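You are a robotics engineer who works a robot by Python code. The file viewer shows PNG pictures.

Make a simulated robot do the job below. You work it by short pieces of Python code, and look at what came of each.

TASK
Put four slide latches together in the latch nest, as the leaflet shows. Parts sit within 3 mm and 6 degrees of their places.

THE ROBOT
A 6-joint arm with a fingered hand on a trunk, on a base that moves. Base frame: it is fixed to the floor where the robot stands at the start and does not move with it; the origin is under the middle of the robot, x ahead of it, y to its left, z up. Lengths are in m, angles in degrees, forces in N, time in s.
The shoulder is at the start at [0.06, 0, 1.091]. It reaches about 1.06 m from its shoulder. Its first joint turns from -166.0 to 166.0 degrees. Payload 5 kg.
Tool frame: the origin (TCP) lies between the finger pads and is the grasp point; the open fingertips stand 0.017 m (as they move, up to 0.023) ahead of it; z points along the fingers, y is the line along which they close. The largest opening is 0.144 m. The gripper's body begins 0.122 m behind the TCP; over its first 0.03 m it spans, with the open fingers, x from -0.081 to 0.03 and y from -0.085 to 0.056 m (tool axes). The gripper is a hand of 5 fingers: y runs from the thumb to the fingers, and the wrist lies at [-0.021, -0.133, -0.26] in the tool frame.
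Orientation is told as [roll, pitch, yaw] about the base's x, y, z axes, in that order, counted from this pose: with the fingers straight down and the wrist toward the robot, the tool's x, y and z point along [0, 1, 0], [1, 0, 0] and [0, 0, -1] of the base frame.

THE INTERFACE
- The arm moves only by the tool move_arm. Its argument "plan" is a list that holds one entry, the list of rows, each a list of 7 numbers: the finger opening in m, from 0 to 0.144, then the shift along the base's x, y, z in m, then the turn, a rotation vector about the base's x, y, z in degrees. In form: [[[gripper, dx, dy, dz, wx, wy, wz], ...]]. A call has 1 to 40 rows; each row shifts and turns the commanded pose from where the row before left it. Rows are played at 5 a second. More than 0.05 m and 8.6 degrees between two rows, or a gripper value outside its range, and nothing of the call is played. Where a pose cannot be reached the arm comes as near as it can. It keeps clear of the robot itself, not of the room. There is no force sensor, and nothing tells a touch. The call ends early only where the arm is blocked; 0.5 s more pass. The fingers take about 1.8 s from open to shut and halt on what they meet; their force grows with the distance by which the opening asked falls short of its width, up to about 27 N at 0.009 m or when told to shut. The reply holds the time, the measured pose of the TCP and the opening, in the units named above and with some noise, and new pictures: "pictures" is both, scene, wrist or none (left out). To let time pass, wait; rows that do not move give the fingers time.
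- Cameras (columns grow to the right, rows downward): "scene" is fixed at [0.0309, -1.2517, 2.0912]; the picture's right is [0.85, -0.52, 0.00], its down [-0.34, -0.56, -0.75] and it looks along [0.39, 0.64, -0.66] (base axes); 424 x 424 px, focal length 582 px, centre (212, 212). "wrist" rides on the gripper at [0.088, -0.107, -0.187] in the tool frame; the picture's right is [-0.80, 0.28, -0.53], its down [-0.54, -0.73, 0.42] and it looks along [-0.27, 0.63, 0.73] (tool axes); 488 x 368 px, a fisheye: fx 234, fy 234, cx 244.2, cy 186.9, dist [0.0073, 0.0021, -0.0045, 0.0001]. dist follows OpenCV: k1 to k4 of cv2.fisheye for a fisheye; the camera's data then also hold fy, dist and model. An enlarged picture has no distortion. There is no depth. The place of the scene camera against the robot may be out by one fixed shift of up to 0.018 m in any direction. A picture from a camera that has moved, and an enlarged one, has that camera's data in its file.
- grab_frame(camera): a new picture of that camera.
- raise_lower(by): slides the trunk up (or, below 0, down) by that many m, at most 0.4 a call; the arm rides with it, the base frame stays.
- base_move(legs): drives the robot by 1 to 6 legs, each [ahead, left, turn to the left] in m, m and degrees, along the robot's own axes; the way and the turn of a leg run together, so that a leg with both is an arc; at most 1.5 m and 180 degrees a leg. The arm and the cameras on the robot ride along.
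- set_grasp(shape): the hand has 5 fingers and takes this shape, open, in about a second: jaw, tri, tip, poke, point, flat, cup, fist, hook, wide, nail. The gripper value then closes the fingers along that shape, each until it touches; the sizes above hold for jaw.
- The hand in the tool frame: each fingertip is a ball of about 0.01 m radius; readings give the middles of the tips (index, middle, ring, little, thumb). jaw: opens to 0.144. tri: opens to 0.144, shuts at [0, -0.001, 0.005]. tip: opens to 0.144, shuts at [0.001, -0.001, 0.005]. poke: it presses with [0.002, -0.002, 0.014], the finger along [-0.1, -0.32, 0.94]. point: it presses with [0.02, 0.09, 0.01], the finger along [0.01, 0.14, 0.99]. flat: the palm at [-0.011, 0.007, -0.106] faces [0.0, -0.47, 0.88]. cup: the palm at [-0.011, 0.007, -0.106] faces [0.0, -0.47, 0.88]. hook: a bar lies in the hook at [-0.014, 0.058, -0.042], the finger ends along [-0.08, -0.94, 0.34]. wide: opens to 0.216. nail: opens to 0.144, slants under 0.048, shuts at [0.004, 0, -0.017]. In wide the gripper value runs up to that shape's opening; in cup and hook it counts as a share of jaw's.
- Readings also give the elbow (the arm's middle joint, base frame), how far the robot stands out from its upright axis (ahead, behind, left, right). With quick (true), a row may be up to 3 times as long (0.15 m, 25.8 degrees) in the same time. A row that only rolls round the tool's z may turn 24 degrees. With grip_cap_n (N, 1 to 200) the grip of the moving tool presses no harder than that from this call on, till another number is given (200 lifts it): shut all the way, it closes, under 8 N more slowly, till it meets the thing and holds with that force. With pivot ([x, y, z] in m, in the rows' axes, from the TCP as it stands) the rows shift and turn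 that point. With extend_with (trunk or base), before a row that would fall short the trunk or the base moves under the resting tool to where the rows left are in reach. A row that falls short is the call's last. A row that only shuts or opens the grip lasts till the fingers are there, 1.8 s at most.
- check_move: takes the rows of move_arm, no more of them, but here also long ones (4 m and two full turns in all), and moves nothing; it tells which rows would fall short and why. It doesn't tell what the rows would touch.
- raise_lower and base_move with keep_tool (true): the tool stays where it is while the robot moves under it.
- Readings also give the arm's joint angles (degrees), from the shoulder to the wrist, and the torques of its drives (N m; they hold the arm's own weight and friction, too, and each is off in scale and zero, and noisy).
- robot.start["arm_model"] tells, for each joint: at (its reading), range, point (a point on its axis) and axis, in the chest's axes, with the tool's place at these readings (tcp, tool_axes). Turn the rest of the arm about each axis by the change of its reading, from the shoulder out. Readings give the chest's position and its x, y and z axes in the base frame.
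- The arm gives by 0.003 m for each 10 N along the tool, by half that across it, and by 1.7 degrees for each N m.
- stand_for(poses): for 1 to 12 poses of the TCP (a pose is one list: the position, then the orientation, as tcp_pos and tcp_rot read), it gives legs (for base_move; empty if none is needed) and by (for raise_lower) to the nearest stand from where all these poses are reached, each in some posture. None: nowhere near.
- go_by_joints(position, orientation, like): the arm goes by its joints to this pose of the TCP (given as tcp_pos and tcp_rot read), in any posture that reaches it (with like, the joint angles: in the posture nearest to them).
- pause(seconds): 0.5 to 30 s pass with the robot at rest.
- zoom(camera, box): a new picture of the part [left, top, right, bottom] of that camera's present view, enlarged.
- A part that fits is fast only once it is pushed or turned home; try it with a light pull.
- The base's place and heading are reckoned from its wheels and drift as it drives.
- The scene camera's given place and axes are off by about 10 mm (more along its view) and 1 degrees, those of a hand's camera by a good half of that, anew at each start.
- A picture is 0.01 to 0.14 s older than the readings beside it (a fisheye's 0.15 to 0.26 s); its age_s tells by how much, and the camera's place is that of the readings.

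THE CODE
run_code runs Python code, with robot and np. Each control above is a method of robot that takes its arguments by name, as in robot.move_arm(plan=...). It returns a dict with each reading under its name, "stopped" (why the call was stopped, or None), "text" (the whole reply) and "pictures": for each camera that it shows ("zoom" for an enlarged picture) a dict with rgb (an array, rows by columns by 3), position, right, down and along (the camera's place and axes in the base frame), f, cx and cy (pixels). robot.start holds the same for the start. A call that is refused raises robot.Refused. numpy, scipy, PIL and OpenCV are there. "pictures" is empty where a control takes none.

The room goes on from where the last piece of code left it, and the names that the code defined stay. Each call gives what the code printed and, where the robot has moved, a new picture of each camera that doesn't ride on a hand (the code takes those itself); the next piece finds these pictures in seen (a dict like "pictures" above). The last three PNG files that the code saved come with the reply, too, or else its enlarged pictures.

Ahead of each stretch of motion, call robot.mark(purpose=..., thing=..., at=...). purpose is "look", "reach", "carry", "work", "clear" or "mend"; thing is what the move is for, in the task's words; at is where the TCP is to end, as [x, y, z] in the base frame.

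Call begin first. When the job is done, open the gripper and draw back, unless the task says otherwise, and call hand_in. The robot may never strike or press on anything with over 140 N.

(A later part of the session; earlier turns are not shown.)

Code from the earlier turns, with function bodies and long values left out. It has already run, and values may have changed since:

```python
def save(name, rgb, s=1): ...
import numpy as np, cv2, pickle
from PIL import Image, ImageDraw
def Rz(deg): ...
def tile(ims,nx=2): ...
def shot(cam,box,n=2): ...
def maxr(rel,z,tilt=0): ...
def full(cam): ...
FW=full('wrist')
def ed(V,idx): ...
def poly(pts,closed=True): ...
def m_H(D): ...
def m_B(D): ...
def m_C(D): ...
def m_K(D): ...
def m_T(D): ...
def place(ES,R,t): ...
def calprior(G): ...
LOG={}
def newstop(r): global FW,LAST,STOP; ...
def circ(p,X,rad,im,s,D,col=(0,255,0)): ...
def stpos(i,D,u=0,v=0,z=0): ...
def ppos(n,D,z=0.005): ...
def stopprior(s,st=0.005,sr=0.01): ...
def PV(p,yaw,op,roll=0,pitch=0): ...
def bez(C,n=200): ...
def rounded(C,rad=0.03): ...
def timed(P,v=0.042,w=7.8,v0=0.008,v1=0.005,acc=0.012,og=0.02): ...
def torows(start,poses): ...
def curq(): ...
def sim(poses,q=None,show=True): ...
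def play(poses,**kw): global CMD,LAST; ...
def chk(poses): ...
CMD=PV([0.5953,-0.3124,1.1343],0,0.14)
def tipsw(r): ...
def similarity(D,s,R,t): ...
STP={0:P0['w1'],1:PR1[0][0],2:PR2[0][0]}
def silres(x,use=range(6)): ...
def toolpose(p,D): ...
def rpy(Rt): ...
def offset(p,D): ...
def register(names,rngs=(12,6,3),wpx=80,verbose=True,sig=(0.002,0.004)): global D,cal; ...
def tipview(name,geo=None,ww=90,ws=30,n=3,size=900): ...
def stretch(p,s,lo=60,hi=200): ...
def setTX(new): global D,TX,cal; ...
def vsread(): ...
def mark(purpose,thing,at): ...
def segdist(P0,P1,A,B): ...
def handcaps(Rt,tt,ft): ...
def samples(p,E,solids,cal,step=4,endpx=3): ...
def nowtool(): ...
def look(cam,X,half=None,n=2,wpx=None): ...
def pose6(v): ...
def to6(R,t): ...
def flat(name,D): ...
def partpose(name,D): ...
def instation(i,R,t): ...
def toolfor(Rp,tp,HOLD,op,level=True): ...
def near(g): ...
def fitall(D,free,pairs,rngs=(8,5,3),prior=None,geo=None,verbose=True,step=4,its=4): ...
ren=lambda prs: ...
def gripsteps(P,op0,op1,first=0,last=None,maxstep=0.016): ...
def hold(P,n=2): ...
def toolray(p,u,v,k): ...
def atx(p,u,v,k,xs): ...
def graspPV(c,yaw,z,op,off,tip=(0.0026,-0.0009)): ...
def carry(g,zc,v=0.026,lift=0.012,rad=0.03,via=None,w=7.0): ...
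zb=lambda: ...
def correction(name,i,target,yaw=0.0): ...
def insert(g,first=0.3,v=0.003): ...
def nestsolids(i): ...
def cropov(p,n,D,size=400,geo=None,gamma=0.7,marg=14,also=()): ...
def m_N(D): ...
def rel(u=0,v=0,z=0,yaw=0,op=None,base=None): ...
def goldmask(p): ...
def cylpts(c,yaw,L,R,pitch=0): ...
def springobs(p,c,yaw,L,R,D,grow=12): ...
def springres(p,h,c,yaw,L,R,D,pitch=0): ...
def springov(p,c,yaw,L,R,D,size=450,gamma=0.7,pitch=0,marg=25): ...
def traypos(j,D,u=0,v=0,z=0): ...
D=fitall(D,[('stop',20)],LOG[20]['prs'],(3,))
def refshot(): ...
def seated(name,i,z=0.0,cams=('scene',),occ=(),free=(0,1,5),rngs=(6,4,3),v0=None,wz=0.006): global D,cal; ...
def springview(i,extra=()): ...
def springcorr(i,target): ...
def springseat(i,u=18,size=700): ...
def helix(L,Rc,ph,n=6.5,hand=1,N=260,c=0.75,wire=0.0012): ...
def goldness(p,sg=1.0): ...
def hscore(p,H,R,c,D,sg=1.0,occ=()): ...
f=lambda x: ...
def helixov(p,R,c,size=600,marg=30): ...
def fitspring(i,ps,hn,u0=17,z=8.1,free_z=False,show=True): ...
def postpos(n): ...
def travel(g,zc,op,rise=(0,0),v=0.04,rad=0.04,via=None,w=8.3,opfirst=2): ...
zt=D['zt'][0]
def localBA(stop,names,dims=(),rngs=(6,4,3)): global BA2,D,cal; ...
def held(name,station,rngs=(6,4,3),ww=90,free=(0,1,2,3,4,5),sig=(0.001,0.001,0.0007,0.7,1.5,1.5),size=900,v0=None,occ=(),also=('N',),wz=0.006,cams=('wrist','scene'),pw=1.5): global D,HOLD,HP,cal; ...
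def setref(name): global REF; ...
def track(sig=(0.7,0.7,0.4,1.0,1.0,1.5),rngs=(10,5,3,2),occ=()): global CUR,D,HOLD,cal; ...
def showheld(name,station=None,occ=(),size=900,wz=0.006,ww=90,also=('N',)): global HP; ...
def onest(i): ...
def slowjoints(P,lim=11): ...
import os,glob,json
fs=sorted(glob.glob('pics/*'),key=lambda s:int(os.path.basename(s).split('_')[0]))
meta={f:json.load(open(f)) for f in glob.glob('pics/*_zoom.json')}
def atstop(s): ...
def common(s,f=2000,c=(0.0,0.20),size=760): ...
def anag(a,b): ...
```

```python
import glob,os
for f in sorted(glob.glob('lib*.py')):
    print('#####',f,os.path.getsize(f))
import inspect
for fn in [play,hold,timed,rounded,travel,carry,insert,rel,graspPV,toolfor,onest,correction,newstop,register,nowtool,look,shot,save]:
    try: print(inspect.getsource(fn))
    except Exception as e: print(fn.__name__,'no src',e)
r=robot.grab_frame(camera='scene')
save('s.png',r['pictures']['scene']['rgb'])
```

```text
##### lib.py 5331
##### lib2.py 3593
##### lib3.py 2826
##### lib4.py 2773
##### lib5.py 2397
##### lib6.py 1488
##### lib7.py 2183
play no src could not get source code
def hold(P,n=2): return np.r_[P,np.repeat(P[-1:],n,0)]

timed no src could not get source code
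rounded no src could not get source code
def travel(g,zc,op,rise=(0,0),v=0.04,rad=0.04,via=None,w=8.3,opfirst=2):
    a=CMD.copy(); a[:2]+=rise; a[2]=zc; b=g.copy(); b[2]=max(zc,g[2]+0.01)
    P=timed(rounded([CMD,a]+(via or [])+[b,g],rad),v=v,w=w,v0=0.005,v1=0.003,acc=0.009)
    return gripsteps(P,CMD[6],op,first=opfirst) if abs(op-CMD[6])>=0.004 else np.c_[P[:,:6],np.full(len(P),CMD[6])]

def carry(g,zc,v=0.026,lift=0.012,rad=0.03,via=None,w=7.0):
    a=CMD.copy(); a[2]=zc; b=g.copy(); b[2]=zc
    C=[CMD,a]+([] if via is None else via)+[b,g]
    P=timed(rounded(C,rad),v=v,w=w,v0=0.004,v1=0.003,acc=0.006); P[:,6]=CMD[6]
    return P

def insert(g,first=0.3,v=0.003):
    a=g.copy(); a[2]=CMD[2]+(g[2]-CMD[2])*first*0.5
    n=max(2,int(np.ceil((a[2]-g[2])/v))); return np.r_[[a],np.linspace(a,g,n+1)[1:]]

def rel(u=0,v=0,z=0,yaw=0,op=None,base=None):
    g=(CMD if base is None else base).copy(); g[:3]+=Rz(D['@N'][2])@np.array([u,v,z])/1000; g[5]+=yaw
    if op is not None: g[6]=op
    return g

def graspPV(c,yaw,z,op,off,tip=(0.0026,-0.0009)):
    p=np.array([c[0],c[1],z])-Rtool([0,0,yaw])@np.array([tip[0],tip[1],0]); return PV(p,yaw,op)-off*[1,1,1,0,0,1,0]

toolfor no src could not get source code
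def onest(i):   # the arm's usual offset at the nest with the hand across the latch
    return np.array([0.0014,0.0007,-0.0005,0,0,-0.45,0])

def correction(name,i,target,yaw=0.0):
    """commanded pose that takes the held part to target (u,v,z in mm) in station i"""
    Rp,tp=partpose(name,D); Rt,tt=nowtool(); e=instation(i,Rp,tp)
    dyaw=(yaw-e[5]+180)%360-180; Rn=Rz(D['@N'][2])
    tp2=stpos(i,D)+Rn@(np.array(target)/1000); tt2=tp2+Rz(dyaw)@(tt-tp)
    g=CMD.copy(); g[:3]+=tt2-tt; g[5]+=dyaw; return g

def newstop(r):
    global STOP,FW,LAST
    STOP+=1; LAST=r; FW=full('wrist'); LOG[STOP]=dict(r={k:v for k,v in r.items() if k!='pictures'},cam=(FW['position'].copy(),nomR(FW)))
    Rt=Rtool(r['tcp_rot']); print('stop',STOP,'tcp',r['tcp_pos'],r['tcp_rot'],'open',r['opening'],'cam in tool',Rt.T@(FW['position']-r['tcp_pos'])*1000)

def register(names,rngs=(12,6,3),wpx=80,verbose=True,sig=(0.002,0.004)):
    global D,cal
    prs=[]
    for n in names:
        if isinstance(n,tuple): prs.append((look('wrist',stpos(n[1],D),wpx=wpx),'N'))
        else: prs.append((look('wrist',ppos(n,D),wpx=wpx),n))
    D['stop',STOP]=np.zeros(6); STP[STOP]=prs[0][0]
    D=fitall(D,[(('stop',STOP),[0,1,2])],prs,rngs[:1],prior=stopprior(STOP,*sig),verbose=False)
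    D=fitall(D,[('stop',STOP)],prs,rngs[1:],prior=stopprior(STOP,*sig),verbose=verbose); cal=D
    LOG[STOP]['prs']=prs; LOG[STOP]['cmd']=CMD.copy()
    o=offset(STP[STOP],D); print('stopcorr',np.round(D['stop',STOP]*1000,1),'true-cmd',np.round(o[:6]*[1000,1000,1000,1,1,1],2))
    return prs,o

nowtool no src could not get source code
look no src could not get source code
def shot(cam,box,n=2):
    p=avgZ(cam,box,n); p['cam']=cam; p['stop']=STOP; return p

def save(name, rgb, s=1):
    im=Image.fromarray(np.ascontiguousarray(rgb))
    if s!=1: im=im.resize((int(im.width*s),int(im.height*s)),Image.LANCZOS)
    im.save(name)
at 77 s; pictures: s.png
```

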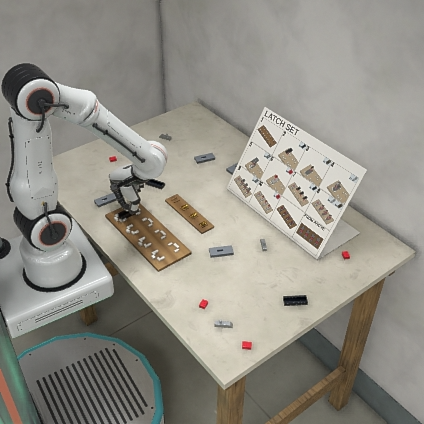

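```python
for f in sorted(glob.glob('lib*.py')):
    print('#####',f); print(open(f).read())
save('s.png',np.zeros((8,8,3),np.uint8))
```

```text
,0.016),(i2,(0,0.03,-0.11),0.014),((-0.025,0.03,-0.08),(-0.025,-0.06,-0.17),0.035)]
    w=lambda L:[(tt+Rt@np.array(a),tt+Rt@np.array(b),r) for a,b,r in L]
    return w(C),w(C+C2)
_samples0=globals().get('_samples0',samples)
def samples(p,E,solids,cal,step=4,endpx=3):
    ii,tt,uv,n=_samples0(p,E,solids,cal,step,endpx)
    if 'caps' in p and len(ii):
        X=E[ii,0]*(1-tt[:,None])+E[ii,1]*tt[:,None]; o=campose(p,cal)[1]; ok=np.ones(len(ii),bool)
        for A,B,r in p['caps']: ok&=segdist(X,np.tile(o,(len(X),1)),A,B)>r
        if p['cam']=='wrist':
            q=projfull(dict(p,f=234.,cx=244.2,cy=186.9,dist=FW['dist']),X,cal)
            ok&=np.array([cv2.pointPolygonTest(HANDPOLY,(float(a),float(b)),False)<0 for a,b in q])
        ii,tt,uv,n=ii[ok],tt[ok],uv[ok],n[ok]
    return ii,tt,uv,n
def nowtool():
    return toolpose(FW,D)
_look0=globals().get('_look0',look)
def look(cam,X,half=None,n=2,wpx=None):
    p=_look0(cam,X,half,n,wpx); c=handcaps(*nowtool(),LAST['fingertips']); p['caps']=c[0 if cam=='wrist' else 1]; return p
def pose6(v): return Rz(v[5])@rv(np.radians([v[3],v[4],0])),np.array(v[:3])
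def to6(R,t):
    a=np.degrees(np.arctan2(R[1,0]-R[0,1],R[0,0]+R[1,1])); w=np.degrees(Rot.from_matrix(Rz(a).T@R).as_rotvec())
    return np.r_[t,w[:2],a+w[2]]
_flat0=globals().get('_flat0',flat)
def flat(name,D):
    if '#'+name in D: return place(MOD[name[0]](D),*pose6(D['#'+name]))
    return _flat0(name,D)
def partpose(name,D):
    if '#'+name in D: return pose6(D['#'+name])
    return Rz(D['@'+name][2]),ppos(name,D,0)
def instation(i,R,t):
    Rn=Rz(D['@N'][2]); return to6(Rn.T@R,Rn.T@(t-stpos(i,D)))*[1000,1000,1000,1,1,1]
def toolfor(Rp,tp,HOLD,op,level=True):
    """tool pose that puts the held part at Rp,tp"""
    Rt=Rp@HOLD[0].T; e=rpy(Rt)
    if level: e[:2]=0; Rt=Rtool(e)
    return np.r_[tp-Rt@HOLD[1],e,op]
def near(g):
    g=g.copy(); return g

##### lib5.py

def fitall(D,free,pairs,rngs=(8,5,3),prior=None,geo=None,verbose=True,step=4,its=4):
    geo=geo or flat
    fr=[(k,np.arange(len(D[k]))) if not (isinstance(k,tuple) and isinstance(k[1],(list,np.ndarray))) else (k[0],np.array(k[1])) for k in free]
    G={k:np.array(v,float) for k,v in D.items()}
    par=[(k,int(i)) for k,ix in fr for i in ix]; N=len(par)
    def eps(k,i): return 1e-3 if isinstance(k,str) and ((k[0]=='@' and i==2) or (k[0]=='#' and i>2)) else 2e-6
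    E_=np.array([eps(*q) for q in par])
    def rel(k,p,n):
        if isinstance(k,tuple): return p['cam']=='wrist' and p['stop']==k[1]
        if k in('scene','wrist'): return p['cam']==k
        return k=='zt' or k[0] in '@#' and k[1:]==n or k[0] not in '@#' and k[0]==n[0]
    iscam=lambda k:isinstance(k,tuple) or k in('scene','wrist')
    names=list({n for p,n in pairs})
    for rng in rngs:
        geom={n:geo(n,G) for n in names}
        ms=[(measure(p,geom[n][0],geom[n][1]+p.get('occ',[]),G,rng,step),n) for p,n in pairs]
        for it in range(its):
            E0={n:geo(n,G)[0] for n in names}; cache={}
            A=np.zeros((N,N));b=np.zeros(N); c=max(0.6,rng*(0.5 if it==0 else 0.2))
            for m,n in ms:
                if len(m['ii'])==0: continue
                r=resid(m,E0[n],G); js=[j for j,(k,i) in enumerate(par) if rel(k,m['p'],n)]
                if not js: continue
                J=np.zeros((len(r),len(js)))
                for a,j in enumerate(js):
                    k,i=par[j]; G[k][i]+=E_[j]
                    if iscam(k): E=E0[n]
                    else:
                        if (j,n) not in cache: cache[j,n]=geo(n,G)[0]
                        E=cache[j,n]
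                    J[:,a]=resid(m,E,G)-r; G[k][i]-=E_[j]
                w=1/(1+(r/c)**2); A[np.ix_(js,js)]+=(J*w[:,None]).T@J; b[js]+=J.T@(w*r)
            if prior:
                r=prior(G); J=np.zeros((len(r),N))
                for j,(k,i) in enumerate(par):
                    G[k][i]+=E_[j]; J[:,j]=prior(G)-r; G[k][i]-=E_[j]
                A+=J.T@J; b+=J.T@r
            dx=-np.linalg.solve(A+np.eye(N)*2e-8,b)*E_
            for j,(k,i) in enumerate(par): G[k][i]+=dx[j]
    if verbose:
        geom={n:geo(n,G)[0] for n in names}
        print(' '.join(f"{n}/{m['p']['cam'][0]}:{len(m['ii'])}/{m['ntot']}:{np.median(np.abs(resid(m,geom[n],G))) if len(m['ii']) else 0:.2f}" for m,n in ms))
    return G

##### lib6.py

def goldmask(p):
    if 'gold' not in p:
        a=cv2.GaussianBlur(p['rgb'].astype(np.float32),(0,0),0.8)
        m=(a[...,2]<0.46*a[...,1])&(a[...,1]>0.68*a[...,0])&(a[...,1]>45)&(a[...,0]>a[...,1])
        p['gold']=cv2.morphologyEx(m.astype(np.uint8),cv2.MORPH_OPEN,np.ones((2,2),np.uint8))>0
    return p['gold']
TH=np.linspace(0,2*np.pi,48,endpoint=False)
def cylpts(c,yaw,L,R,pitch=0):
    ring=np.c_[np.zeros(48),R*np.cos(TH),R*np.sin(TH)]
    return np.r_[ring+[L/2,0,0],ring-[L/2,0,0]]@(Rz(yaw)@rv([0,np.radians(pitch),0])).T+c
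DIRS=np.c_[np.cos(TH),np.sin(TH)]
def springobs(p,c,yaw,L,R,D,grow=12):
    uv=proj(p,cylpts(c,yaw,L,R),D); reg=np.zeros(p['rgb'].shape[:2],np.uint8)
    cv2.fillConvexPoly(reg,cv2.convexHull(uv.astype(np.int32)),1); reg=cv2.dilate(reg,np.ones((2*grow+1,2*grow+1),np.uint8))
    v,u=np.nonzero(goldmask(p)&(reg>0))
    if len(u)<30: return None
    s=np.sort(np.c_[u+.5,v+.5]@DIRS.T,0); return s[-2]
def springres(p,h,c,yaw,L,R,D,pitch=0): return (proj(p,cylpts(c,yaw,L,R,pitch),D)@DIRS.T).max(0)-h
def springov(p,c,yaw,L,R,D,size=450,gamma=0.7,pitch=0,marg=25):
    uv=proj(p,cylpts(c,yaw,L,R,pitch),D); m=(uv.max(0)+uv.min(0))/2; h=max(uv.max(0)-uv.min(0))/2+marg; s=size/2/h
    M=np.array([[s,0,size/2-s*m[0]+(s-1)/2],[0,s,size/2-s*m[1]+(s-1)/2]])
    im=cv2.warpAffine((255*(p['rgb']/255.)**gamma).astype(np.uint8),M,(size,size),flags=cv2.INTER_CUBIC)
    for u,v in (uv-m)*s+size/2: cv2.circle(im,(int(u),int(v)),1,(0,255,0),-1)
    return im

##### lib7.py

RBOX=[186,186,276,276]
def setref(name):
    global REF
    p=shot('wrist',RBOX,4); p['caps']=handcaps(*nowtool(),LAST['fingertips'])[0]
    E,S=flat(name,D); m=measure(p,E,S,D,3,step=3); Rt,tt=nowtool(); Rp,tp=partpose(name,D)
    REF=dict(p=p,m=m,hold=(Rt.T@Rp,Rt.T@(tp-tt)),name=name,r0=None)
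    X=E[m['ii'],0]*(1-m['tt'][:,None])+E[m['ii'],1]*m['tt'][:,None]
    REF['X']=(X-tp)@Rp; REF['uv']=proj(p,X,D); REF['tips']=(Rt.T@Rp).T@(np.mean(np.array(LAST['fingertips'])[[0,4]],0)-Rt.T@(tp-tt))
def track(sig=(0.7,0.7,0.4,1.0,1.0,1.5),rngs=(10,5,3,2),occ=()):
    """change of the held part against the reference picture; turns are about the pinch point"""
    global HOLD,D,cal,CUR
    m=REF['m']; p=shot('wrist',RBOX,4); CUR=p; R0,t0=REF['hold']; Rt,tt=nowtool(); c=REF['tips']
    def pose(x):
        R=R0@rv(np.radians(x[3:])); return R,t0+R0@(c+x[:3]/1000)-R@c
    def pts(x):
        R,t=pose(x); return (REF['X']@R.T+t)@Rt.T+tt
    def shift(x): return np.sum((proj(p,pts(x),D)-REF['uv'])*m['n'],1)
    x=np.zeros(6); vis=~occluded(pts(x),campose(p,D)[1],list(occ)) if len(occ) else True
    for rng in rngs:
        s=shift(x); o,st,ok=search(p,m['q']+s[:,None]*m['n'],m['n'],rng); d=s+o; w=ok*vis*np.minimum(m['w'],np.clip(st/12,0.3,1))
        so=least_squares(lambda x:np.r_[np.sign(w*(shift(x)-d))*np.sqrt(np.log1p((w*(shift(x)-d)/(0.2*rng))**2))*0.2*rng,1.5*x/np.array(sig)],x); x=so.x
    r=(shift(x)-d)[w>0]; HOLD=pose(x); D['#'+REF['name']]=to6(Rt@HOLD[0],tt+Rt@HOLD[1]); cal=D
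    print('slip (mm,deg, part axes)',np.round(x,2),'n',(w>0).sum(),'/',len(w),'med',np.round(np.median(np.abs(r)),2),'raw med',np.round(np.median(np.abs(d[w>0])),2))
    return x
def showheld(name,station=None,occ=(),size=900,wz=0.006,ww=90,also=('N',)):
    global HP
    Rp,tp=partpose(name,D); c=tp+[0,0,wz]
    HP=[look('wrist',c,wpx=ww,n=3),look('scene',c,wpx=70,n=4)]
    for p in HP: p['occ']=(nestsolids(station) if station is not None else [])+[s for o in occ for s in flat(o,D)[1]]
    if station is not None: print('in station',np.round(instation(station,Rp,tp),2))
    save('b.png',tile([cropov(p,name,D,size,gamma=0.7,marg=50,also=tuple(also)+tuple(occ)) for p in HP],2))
at 77 s; pictures: s.png
```

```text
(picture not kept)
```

```python
r=robot.grab_frame(camera='wrist')
save('w.png',r['pictures']['wrist']['rgb'],2)
p=shot('scene',[90,110,230,250],2)
save('s.png',p['rgb'],2)
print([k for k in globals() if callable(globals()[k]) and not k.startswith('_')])
```

```text
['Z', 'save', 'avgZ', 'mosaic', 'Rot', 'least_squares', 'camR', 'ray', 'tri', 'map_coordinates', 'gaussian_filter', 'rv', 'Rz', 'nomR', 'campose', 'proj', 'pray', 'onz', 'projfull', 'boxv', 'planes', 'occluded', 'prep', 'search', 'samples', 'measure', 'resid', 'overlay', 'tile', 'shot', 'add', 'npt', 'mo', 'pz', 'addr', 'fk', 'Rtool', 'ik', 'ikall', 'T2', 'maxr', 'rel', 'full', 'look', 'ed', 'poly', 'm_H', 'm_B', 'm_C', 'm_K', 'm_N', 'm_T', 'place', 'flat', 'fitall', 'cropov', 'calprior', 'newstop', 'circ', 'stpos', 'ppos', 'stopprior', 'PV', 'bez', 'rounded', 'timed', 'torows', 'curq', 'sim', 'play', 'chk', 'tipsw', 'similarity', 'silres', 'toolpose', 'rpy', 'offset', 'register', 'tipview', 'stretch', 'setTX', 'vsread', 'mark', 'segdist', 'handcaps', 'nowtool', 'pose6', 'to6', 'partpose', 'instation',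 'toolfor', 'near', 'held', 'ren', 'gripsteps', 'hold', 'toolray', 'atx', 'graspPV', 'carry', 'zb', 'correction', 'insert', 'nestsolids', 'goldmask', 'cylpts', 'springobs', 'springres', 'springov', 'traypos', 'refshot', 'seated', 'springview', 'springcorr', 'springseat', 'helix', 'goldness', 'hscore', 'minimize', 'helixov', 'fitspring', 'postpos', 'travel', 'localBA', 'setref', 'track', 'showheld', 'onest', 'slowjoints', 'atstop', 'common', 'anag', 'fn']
at 77 s; pictures: w.png, s.png
```

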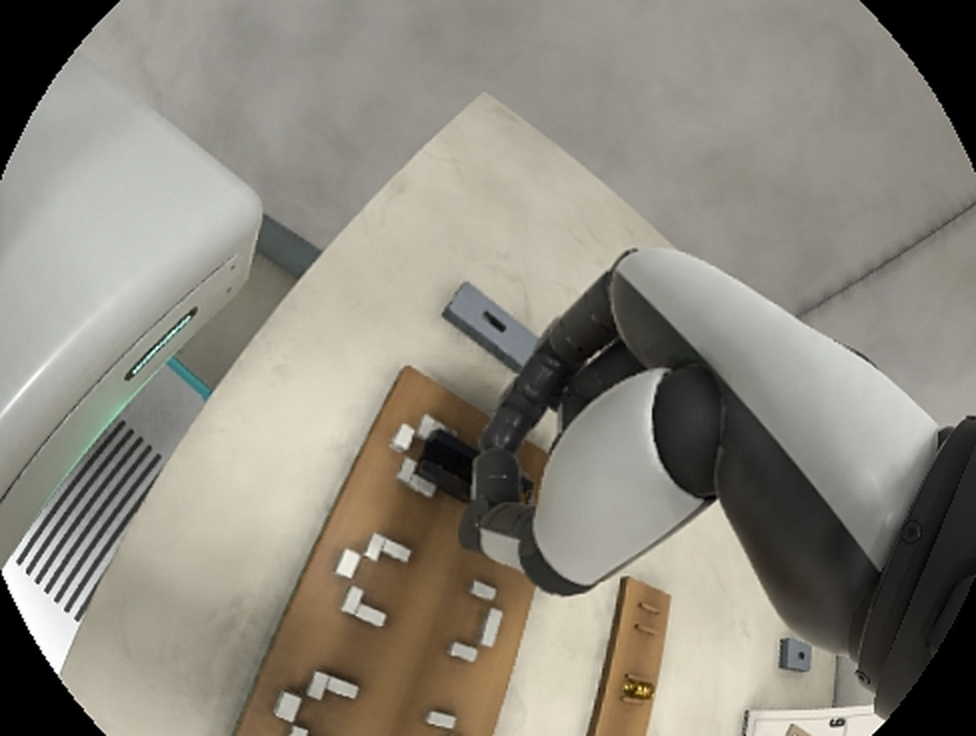

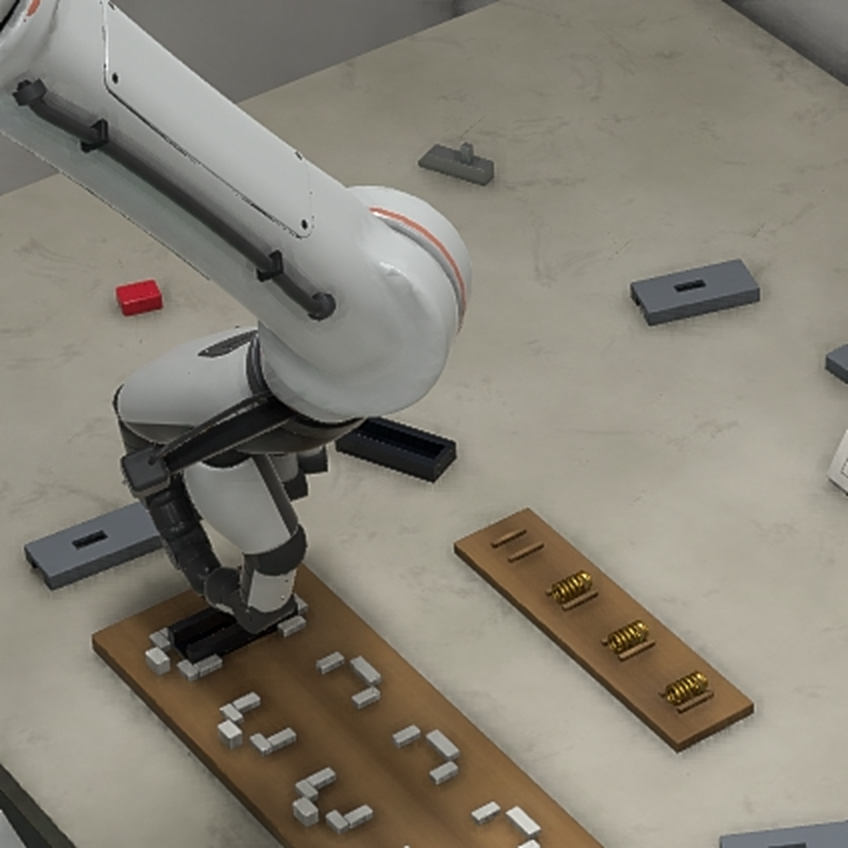

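```python
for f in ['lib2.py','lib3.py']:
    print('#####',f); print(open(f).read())
save('s.png',np.zeros((8,8,3),np.uint8))
```

```text
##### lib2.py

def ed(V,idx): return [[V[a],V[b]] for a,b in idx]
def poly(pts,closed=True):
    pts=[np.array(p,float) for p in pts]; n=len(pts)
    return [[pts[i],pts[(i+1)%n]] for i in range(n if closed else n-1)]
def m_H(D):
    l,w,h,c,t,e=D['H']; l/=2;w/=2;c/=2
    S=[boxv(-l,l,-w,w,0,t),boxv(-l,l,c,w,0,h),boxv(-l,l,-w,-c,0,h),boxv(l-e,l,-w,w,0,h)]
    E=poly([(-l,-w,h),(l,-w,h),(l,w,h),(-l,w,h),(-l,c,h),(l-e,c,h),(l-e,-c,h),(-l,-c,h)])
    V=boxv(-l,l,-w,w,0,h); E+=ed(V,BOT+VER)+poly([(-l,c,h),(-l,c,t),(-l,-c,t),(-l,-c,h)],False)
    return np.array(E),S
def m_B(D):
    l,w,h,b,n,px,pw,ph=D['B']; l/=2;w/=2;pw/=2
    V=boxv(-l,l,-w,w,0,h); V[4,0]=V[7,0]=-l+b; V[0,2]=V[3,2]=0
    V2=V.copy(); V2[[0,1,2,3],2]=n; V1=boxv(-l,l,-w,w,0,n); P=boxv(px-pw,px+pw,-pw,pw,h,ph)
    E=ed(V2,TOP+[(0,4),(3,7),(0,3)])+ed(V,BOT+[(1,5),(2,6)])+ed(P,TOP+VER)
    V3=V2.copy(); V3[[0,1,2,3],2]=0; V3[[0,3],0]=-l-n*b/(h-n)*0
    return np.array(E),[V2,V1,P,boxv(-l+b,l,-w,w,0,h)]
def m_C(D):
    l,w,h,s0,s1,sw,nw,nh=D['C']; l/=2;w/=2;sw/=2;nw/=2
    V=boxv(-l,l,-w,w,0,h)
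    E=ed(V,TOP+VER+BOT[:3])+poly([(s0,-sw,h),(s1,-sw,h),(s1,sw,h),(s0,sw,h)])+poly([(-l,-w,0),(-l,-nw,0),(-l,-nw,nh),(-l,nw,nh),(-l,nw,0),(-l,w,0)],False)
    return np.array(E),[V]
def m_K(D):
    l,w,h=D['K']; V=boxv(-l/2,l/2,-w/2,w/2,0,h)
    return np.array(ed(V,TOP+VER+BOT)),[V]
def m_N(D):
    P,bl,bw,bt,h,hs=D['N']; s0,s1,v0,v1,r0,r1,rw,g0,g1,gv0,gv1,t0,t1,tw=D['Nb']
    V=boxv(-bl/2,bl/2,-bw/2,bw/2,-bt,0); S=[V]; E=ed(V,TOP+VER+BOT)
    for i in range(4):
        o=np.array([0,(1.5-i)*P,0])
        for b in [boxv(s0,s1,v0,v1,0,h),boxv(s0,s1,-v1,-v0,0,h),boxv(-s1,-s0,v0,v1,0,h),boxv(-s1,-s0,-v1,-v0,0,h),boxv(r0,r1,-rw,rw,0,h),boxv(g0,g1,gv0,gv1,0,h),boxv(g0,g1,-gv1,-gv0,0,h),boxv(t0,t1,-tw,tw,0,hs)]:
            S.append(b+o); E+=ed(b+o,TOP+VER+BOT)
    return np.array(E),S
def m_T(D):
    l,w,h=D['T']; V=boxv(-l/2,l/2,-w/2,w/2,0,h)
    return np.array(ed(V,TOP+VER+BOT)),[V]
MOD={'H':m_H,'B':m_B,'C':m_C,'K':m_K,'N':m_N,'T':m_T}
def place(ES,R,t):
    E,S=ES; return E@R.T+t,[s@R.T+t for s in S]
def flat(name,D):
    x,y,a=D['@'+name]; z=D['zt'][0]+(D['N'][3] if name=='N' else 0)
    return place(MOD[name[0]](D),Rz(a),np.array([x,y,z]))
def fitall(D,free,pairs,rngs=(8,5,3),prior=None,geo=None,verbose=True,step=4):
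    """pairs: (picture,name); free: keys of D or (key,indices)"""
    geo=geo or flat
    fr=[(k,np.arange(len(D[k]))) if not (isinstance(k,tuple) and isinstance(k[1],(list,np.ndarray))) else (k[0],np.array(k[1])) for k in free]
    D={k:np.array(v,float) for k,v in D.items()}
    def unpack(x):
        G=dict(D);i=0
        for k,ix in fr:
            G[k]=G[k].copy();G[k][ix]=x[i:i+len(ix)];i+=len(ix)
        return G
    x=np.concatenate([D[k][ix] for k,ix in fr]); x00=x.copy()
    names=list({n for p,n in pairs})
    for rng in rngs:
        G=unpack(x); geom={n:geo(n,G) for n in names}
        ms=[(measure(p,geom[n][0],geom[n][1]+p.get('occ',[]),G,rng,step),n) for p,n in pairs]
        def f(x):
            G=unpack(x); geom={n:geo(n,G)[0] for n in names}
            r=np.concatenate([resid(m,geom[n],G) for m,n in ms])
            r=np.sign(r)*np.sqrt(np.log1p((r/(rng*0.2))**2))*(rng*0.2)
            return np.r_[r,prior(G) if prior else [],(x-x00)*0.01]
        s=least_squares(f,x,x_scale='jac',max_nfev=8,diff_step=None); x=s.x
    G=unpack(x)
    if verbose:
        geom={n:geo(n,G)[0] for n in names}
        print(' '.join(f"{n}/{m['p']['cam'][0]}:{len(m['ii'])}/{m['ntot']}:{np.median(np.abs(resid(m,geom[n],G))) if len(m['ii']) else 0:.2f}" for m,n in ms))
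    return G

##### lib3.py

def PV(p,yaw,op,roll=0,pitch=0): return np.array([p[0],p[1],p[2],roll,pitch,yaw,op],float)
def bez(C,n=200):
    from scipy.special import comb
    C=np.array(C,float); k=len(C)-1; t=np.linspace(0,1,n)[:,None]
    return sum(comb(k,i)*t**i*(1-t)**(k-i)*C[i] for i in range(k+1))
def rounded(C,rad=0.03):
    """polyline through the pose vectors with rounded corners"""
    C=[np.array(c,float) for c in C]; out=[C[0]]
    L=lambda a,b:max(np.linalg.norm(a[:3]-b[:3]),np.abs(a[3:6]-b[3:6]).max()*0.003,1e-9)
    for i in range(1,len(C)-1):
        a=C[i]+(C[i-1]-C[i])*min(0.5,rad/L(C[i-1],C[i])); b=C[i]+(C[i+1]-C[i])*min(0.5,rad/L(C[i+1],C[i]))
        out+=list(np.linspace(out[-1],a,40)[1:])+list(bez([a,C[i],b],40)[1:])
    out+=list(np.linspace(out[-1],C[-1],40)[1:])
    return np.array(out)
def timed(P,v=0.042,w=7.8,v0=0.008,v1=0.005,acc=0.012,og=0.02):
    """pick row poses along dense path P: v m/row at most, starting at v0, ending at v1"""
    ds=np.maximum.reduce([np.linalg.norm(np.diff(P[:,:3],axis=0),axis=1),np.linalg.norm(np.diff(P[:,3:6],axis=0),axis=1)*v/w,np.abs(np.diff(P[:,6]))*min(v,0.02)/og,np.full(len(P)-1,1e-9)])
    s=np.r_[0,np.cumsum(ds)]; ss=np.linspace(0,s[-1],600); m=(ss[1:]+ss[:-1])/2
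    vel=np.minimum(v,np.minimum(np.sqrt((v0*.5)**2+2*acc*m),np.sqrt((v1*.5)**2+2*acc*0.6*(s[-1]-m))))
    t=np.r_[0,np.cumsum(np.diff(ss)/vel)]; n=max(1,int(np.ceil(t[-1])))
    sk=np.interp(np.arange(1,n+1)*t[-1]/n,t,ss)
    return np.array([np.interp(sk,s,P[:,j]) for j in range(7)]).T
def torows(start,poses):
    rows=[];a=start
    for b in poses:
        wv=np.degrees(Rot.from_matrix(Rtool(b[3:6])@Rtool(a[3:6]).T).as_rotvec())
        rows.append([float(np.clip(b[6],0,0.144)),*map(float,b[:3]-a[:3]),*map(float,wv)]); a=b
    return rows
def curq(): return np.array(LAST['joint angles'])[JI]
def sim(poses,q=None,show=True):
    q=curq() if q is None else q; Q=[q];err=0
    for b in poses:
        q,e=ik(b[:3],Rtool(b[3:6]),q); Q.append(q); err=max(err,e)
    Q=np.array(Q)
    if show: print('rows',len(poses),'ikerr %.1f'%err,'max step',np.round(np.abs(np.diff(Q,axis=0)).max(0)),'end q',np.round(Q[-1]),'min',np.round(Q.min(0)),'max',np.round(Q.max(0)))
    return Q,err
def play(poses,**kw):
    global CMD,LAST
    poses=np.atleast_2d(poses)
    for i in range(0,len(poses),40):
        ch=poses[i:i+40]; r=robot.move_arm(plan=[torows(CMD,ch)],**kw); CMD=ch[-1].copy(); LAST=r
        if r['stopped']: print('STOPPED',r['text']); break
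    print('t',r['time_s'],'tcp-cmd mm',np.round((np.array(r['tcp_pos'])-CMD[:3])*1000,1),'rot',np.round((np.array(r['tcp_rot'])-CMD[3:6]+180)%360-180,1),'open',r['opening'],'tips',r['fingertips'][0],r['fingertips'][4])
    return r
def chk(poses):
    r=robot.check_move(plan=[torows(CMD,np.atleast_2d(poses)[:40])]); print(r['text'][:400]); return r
at 77 s; pictures: s.png
```

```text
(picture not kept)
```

```python
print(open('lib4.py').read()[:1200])
for k,v in D.items():
    if not isinstance(k,tuple): print(k,np.round(v,4))
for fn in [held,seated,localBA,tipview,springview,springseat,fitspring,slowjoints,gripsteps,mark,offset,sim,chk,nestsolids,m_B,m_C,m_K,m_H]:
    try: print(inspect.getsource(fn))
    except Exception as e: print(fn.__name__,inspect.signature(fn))
save('s.png',np.zeros((8,8,3),np.uint8))
```

```text
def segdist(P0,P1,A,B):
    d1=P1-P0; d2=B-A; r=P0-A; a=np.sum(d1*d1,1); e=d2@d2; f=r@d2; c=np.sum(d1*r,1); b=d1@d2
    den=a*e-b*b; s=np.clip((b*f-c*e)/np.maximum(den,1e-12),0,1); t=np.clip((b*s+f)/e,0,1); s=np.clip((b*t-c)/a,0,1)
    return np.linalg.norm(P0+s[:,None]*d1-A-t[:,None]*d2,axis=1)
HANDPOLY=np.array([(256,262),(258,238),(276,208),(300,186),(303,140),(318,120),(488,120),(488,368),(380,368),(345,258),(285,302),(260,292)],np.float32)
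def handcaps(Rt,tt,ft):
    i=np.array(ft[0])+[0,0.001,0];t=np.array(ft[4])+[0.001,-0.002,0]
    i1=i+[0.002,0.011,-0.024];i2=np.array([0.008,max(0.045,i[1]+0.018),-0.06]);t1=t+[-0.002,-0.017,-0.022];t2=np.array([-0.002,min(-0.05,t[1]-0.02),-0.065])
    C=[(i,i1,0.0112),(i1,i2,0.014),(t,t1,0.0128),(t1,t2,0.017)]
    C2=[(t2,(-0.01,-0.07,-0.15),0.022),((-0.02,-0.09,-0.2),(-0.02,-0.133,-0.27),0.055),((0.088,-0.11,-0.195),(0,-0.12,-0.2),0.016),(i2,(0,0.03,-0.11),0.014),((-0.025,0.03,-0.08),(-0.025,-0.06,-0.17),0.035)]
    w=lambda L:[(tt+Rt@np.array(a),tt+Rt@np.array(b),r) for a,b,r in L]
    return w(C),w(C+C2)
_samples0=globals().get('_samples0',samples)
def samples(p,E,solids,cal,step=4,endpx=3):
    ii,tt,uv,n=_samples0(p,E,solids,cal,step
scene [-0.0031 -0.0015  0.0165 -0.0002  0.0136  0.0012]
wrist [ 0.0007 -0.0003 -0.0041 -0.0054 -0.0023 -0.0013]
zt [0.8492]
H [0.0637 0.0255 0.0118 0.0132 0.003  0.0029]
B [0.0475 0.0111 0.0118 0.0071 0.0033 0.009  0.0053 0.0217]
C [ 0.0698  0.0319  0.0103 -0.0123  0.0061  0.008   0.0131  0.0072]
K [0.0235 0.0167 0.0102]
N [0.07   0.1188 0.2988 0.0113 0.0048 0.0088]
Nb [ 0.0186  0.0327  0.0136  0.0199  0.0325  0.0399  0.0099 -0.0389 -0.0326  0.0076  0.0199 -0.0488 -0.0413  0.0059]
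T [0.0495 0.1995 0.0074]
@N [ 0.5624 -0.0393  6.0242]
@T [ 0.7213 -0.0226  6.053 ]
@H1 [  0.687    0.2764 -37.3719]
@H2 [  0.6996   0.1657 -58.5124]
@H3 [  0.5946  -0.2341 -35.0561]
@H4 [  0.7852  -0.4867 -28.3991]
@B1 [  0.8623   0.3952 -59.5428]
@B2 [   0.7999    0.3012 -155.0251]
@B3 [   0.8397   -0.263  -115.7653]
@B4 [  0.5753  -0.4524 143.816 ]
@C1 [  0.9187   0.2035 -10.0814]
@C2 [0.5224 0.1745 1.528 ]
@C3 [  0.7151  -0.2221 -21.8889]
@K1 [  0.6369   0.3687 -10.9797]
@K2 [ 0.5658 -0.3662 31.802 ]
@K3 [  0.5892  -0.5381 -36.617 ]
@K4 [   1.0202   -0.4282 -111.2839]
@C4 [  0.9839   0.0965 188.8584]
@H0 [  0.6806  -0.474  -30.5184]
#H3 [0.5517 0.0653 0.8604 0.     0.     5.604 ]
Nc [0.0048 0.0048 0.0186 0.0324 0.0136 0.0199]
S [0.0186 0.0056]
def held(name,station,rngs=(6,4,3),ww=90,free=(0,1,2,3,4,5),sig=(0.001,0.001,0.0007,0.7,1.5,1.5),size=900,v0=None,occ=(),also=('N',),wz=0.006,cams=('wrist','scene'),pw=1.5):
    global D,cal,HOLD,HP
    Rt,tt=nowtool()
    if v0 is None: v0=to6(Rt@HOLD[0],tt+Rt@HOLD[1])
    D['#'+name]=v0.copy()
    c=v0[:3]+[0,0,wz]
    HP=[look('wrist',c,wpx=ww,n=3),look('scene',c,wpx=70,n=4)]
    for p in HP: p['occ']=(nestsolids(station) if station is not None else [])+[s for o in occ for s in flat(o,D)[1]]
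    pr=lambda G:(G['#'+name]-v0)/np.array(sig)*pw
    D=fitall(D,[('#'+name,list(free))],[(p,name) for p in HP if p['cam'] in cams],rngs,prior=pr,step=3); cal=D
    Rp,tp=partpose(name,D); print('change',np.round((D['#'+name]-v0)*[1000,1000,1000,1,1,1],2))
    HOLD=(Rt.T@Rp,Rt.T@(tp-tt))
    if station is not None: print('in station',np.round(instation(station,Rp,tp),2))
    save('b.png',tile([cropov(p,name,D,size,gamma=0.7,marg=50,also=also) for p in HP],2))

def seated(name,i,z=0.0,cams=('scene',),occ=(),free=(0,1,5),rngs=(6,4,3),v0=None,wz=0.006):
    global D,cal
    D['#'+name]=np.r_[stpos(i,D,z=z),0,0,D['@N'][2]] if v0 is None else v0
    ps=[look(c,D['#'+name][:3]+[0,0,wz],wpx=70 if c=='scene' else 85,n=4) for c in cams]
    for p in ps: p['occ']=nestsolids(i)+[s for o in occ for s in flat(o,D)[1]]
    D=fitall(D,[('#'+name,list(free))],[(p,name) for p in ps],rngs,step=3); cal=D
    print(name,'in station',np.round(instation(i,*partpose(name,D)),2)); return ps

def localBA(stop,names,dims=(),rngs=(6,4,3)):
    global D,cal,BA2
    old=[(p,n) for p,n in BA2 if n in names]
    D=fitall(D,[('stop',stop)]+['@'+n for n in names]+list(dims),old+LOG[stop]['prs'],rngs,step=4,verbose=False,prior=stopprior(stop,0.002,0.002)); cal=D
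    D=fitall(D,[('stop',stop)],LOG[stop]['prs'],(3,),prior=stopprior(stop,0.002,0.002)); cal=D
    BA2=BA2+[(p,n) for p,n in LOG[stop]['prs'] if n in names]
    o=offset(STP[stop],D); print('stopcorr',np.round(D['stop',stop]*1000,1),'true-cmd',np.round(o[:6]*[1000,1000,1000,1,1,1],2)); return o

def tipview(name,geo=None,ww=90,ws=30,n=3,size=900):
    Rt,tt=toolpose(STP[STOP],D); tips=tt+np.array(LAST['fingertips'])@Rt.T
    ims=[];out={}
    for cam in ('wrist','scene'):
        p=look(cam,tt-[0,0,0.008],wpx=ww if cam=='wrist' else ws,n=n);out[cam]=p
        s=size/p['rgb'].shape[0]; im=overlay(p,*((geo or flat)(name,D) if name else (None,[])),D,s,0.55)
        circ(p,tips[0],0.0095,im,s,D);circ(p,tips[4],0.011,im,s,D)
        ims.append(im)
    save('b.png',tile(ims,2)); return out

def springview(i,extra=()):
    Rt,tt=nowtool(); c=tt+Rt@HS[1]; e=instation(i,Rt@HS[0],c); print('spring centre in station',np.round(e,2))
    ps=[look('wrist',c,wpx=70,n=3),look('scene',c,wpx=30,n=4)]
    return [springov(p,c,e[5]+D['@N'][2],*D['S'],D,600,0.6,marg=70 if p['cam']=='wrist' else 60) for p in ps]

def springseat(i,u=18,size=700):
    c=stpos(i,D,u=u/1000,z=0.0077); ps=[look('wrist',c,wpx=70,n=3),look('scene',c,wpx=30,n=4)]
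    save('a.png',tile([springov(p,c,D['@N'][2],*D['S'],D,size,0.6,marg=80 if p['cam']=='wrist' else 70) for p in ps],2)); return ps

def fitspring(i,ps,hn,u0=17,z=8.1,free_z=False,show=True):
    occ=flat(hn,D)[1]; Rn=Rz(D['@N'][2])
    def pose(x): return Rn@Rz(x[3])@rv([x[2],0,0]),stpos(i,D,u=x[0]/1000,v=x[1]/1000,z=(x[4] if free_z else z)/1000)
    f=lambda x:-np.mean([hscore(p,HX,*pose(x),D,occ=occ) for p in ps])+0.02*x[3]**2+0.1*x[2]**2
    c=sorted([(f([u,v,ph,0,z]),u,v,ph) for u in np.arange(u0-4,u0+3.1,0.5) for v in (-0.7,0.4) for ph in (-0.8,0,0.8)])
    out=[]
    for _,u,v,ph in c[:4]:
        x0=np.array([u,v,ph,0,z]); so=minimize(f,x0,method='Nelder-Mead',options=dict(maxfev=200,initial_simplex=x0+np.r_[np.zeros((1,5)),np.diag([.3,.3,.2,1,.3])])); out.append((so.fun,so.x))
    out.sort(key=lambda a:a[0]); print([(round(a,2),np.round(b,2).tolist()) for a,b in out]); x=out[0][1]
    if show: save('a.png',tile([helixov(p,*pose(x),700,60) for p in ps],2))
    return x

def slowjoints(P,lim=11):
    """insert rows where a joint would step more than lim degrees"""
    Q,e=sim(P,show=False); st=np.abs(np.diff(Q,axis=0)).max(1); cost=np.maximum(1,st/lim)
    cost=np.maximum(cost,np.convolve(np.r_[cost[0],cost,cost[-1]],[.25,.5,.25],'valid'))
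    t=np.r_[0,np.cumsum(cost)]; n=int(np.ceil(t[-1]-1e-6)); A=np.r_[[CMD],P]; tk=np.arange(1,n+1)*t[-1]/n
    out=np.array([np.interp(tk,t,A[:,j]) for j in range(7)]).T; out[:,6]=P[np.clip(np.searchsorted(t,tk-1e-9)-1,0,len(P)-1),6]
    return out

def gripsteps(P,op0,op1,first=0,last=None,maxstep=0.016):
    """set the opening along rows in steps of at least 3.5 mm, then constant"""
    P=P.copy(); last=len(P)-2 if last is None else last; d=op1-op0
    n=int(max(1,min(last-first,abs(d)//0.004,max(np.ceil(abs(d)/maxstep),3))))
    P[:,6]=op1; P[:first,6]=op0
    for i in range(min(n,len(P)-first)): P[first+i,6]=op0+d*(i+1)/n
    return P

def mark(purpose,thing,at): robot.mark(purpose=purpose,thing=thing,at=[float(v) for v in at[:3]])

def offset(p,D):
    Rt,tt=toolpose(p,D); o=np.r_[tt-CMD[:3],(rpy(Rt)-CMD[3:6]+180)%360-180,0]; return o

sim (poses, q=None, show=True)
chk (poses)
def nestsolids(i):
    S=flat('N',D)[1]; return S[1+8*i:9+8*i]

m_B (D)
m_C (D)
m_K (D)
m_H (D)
at 77 s; pictures: s.png
```

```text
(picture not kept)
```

```python
print(CMD,zt)
for s in sorted(LOG):
    if 'cmd' in LOG[s] and s in STP:
        c=LOG[s]['cmd']; Rt,tt=toolpose(STP[s],D); print(s,np.round(c,4),np.round((tt-c[:3])*1000,1),np.round((rpy(Rt)-c[3:6]+180)%360-180,2))
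def bpos(n,u=0.0015): return ppos(n,D,0)+Rz(D['@'+n][2])@np.array([u,0,0])
yaw=D['@B3'][2]+90
g=graspPV(bpos('B3'),yaw,zt+0.019,0.024,np.array([0.002,0.001,-0.0005,0,0,-0.4,0]),tip=(0.0036,-0.0007)); print(g)
for via in ([PV([0.76,-0.15,0.915],32,0.024)],[PV([0.78,-0.15,0.915],25,0.024)],None):
    P=travel(g,0.905,0.024,via=via,v=0.04); Q,e=sim(P)
save('s.png',np.zeros((8,8,3),np.uint8))
```

```text
[ 0.547   0.0639  0.8848  0.      0.     95.4693  0.    ] 0.849150485381327
3 [ 0.6816 -0.4732  0.8654  0.      0.     59.9671  0.04  ] [-1.7 -0.6  3.8] [ 0.05 -0.15 -0.5 ]
4 [ 0.6816 -0.4732  0.8654  0.      0.     59.9671  0.04  ] [-1.3 -0.4  2.9] [-0.03 -0.15 -0.5 ]
5 [ 0.6816 -0.4732  0.8654  0.      0.     59.9671  0.04  ] [-0.8  0.2  2.7] [-0.02 -0.12 -0.47]
6 [ 0.6816 -0.4732  0.8687  0.      0.     59.9671  0.    ] [-1.5  0.6  1.4] [-0.01 -0.12 -0.48]
7 [ 0.6824 -0.4732  0.8627  0.      0.     59.9671  0.036 ] [-0.8  0.1  5. ] [-0.   -0.18 -0.49]
8 [ 0.6824 -0.4732  0.8652  0.      0.     59.9671  0.    ] [-0.2  0.4  3.1] [-0.01 -0.33 -0.57]
9 [ 0.6824 -0.4732  0.8932  0.      0.     59.9671  0.    ] [-0.3  0.3 -0.7] [-0.03 -0.13 -0.44]
10 [ 0.5518  0.0649  0.8907  0.      0.     95.6413  0.    ] [0.5 2.3 2.1] [ 0.46  0.15 -0.49]
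11 [ 0.5518  0.0649  0.8907  0.      0.     95.6413  0.    ] [0.8 1.5 0.6] [ 0.21  0.02 -0.45]
12 [ 0.5947 -0.2343  0.8912  0.      0.     55.4948  0.036 ] [-0.2 -0.5  0.4] [ 0.08 -0.21 -0.38]
13 [ 0.5978 -0.234   0.847   0.      0.     55.3459  0.036 ] [ 0.1 -0.4 -1.2] [-0.   -0.18 -0.23]
14 [ 0.5978 -0.234   0.844   0.      0.     55.3459  0.036 ] [ 0.2 -0.4  0.6] [ 0.02 -0.29 -0.25]
15 [ 0.5978 -0.234   0.844   0.      0.     55.3459  0.    ] [ 0.3 -0.2 -0.3] [-0.02 -0.25 -0.28]
16 [ 0.5541  0.0648  0.8635  0.      0.     96.2822  0.    ] [ 0.8  0.8 -0.7] [ 0.26 -0.13 -0.55]
17 [ 0.5539  0.0657  0.8553  0.      0.     96.6841  0.    ] [1.9 0.7 2.4] [ 0.17 -0.15 -0.44]
18 [ 0.552   0.0655  0.8543  0.      0.     96.6841  0.    ] [2.8 0.5 3.2] [ 0.18 -0.18 -0.48]
19 [ 0.5526  0.0652  0.8543  0.      0.     96.2841  0.    ] [1.5 1.  1.7] [ 0.31 -0.17 -0.1 ]
20 [   0.7119    0.0548    0.8764    0.        0.     -173.9384    0.03  ] [ 3.4  0.8 -1.2] [ 0.27 -0.34 -0.28]
21 [   0.7092    0.0544    0.8527    0.        0.     -173.6641    0.03  ] [3.7 0.7 0.4] [ 0.19 -0.24 -0.43]
22 [   0.7092    0.0544    0.8505    0.        0.     -173.6641    0.    ] [3.2 0.7 1.5] [ 0.25 -0.37 -0.58]
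23 [   0.5658    0.0697    0.874     0.        0.     -173.7746    0.    ] [ 2.8  1.2 -1. ] [ 0.24 -0.32 -0.35]
24 [   0.5653    0.0686    0.865     0.        0.     -173.7746    0.    ] [3.5 1.7 1.7] [ 0.14 -0.27 -0.41]
25 [   0.5648    0.0685    0.8665    0.        0.     -173.7746    0.026 ] [ 2.9  1.1 -0.5] [ 0.17 -0.4  -0.4 ]
26 [   0.5728    0.0693    0.8653    0.        0.     -173.7746    0.026 ] [1.7 0.6 0.6] [ 0.24 -0.56 -0.37]
27 [  0.788    0.2943   0.8757   0.       0.     -65.3451   0.016 ] [ 3.   0.9 -0.8] [-0.24 -0.26 -0.46]
28 [  0.7855   0.2944   0.8537   0.       0.     -64.5695   0.016 ] [ 3.2  0.6 -1.5] [ 0.11 -0.02 -0.26]
29 [  0.7855   0.2944   0.8549   0.       0.     -64.5695   0.    ] [ 2.8  0.4 -0.9] [ 0.06  0.01 -0.23]
30 [  0.7855   0.2944   0.8749   0.       0.     -64.5695   0.    ] [ 3.1  0.9 -1.2] [ 0.05 -0.02 -0.25]
31 [ 0.547   0.0639  0.8848  0.      0.     95.4693  0.    ] [ 1.9  1.3 -1.4] [ 0.09  0.26 -0.35]
[  0.8361  -0.2689   0.8687   0.       0.     -25.3653   0.024 ]
rows 21 ikerr 0.0 max step [ 4.  2.  3. 21.  6. 26.] end q [ 18.  21. 116. -43.   8.  45.] min [  -5.   -2.  116.  -43.    8. -144.] max [ 21.  21. 142.  49.  63.  45.]
rows 21 ikerr 0.0 max step [ 4.  2.  3. 20.  6. 26.] end q [ 18.  21. 116. -43.   8.  45.] min [  -5.   -2.  116.  -43.    8. -144.] max [ 19.  21. 142.  49.  62.  45.]
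rows 21 ikerr 0.0 max step [ 4.  2.  3. 23.  5. 29.] end q [ 18.  21. 116. -43.   8.  45.] min [  -5.   -3.  116.  -43.    8. -144.] max [ 19.  21. 142.  56.  62.  45.]
at 77 s; pictures: s.png
```

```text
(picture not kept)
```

```python
P=slowjoints(travel(g,0.905,0.024,via=[PV([0.78,-0.15,0.915],25,0.024)],v=0.04),13); P=hold(P,1); sim(P)
mark('reach','bolt',[*bpos('B3')[:2],zt-0.002])
r=play(P,grip_cap_n=10); newstop(r)
prs,off=register(['B3','C3'])
p=shot('scene',[110,120,200,210],3); save('a.png',p['rgb'],2)
tipview('B3')
save('w.png',FW['rgb'],2)
```

```text
rows 26 ikerr 0.0 max step [ 4.  2.  3. 11.  5. 13.] end q [ 18.  21. 116. -43.   8.  45.] min [  -5.   -2.  116.  -43.    8. -144.] max [ 19.  21. 142.  49.  62.  45.]
t 82.7 tcp-cmd mm [ 2.5  0.4 -0.9] rot [ 0.   0.1 -0. ] open 0.023 tips [0.0037, 0.0226, -0.0162] [0.0029, -0.0224, -0.0179]
stop 32 tcp [0.8386, -0.2685, 0.8678] [0.0, 0.1, -25.4] open 0.023 cam in tool [  87.3725 -106.5758 -188.0143]
B3/w:157/165:0.41 C3/w:346/346:0.22
stopcorr [ 3.8  1.8 -1.3 -5.4 20.3 -7.7] true-cmd [ 2.    0.28 -2.01 -0.7   0.87 -0.64]
at 83 s; pictures: scene, a.png, b.png, w.png
```

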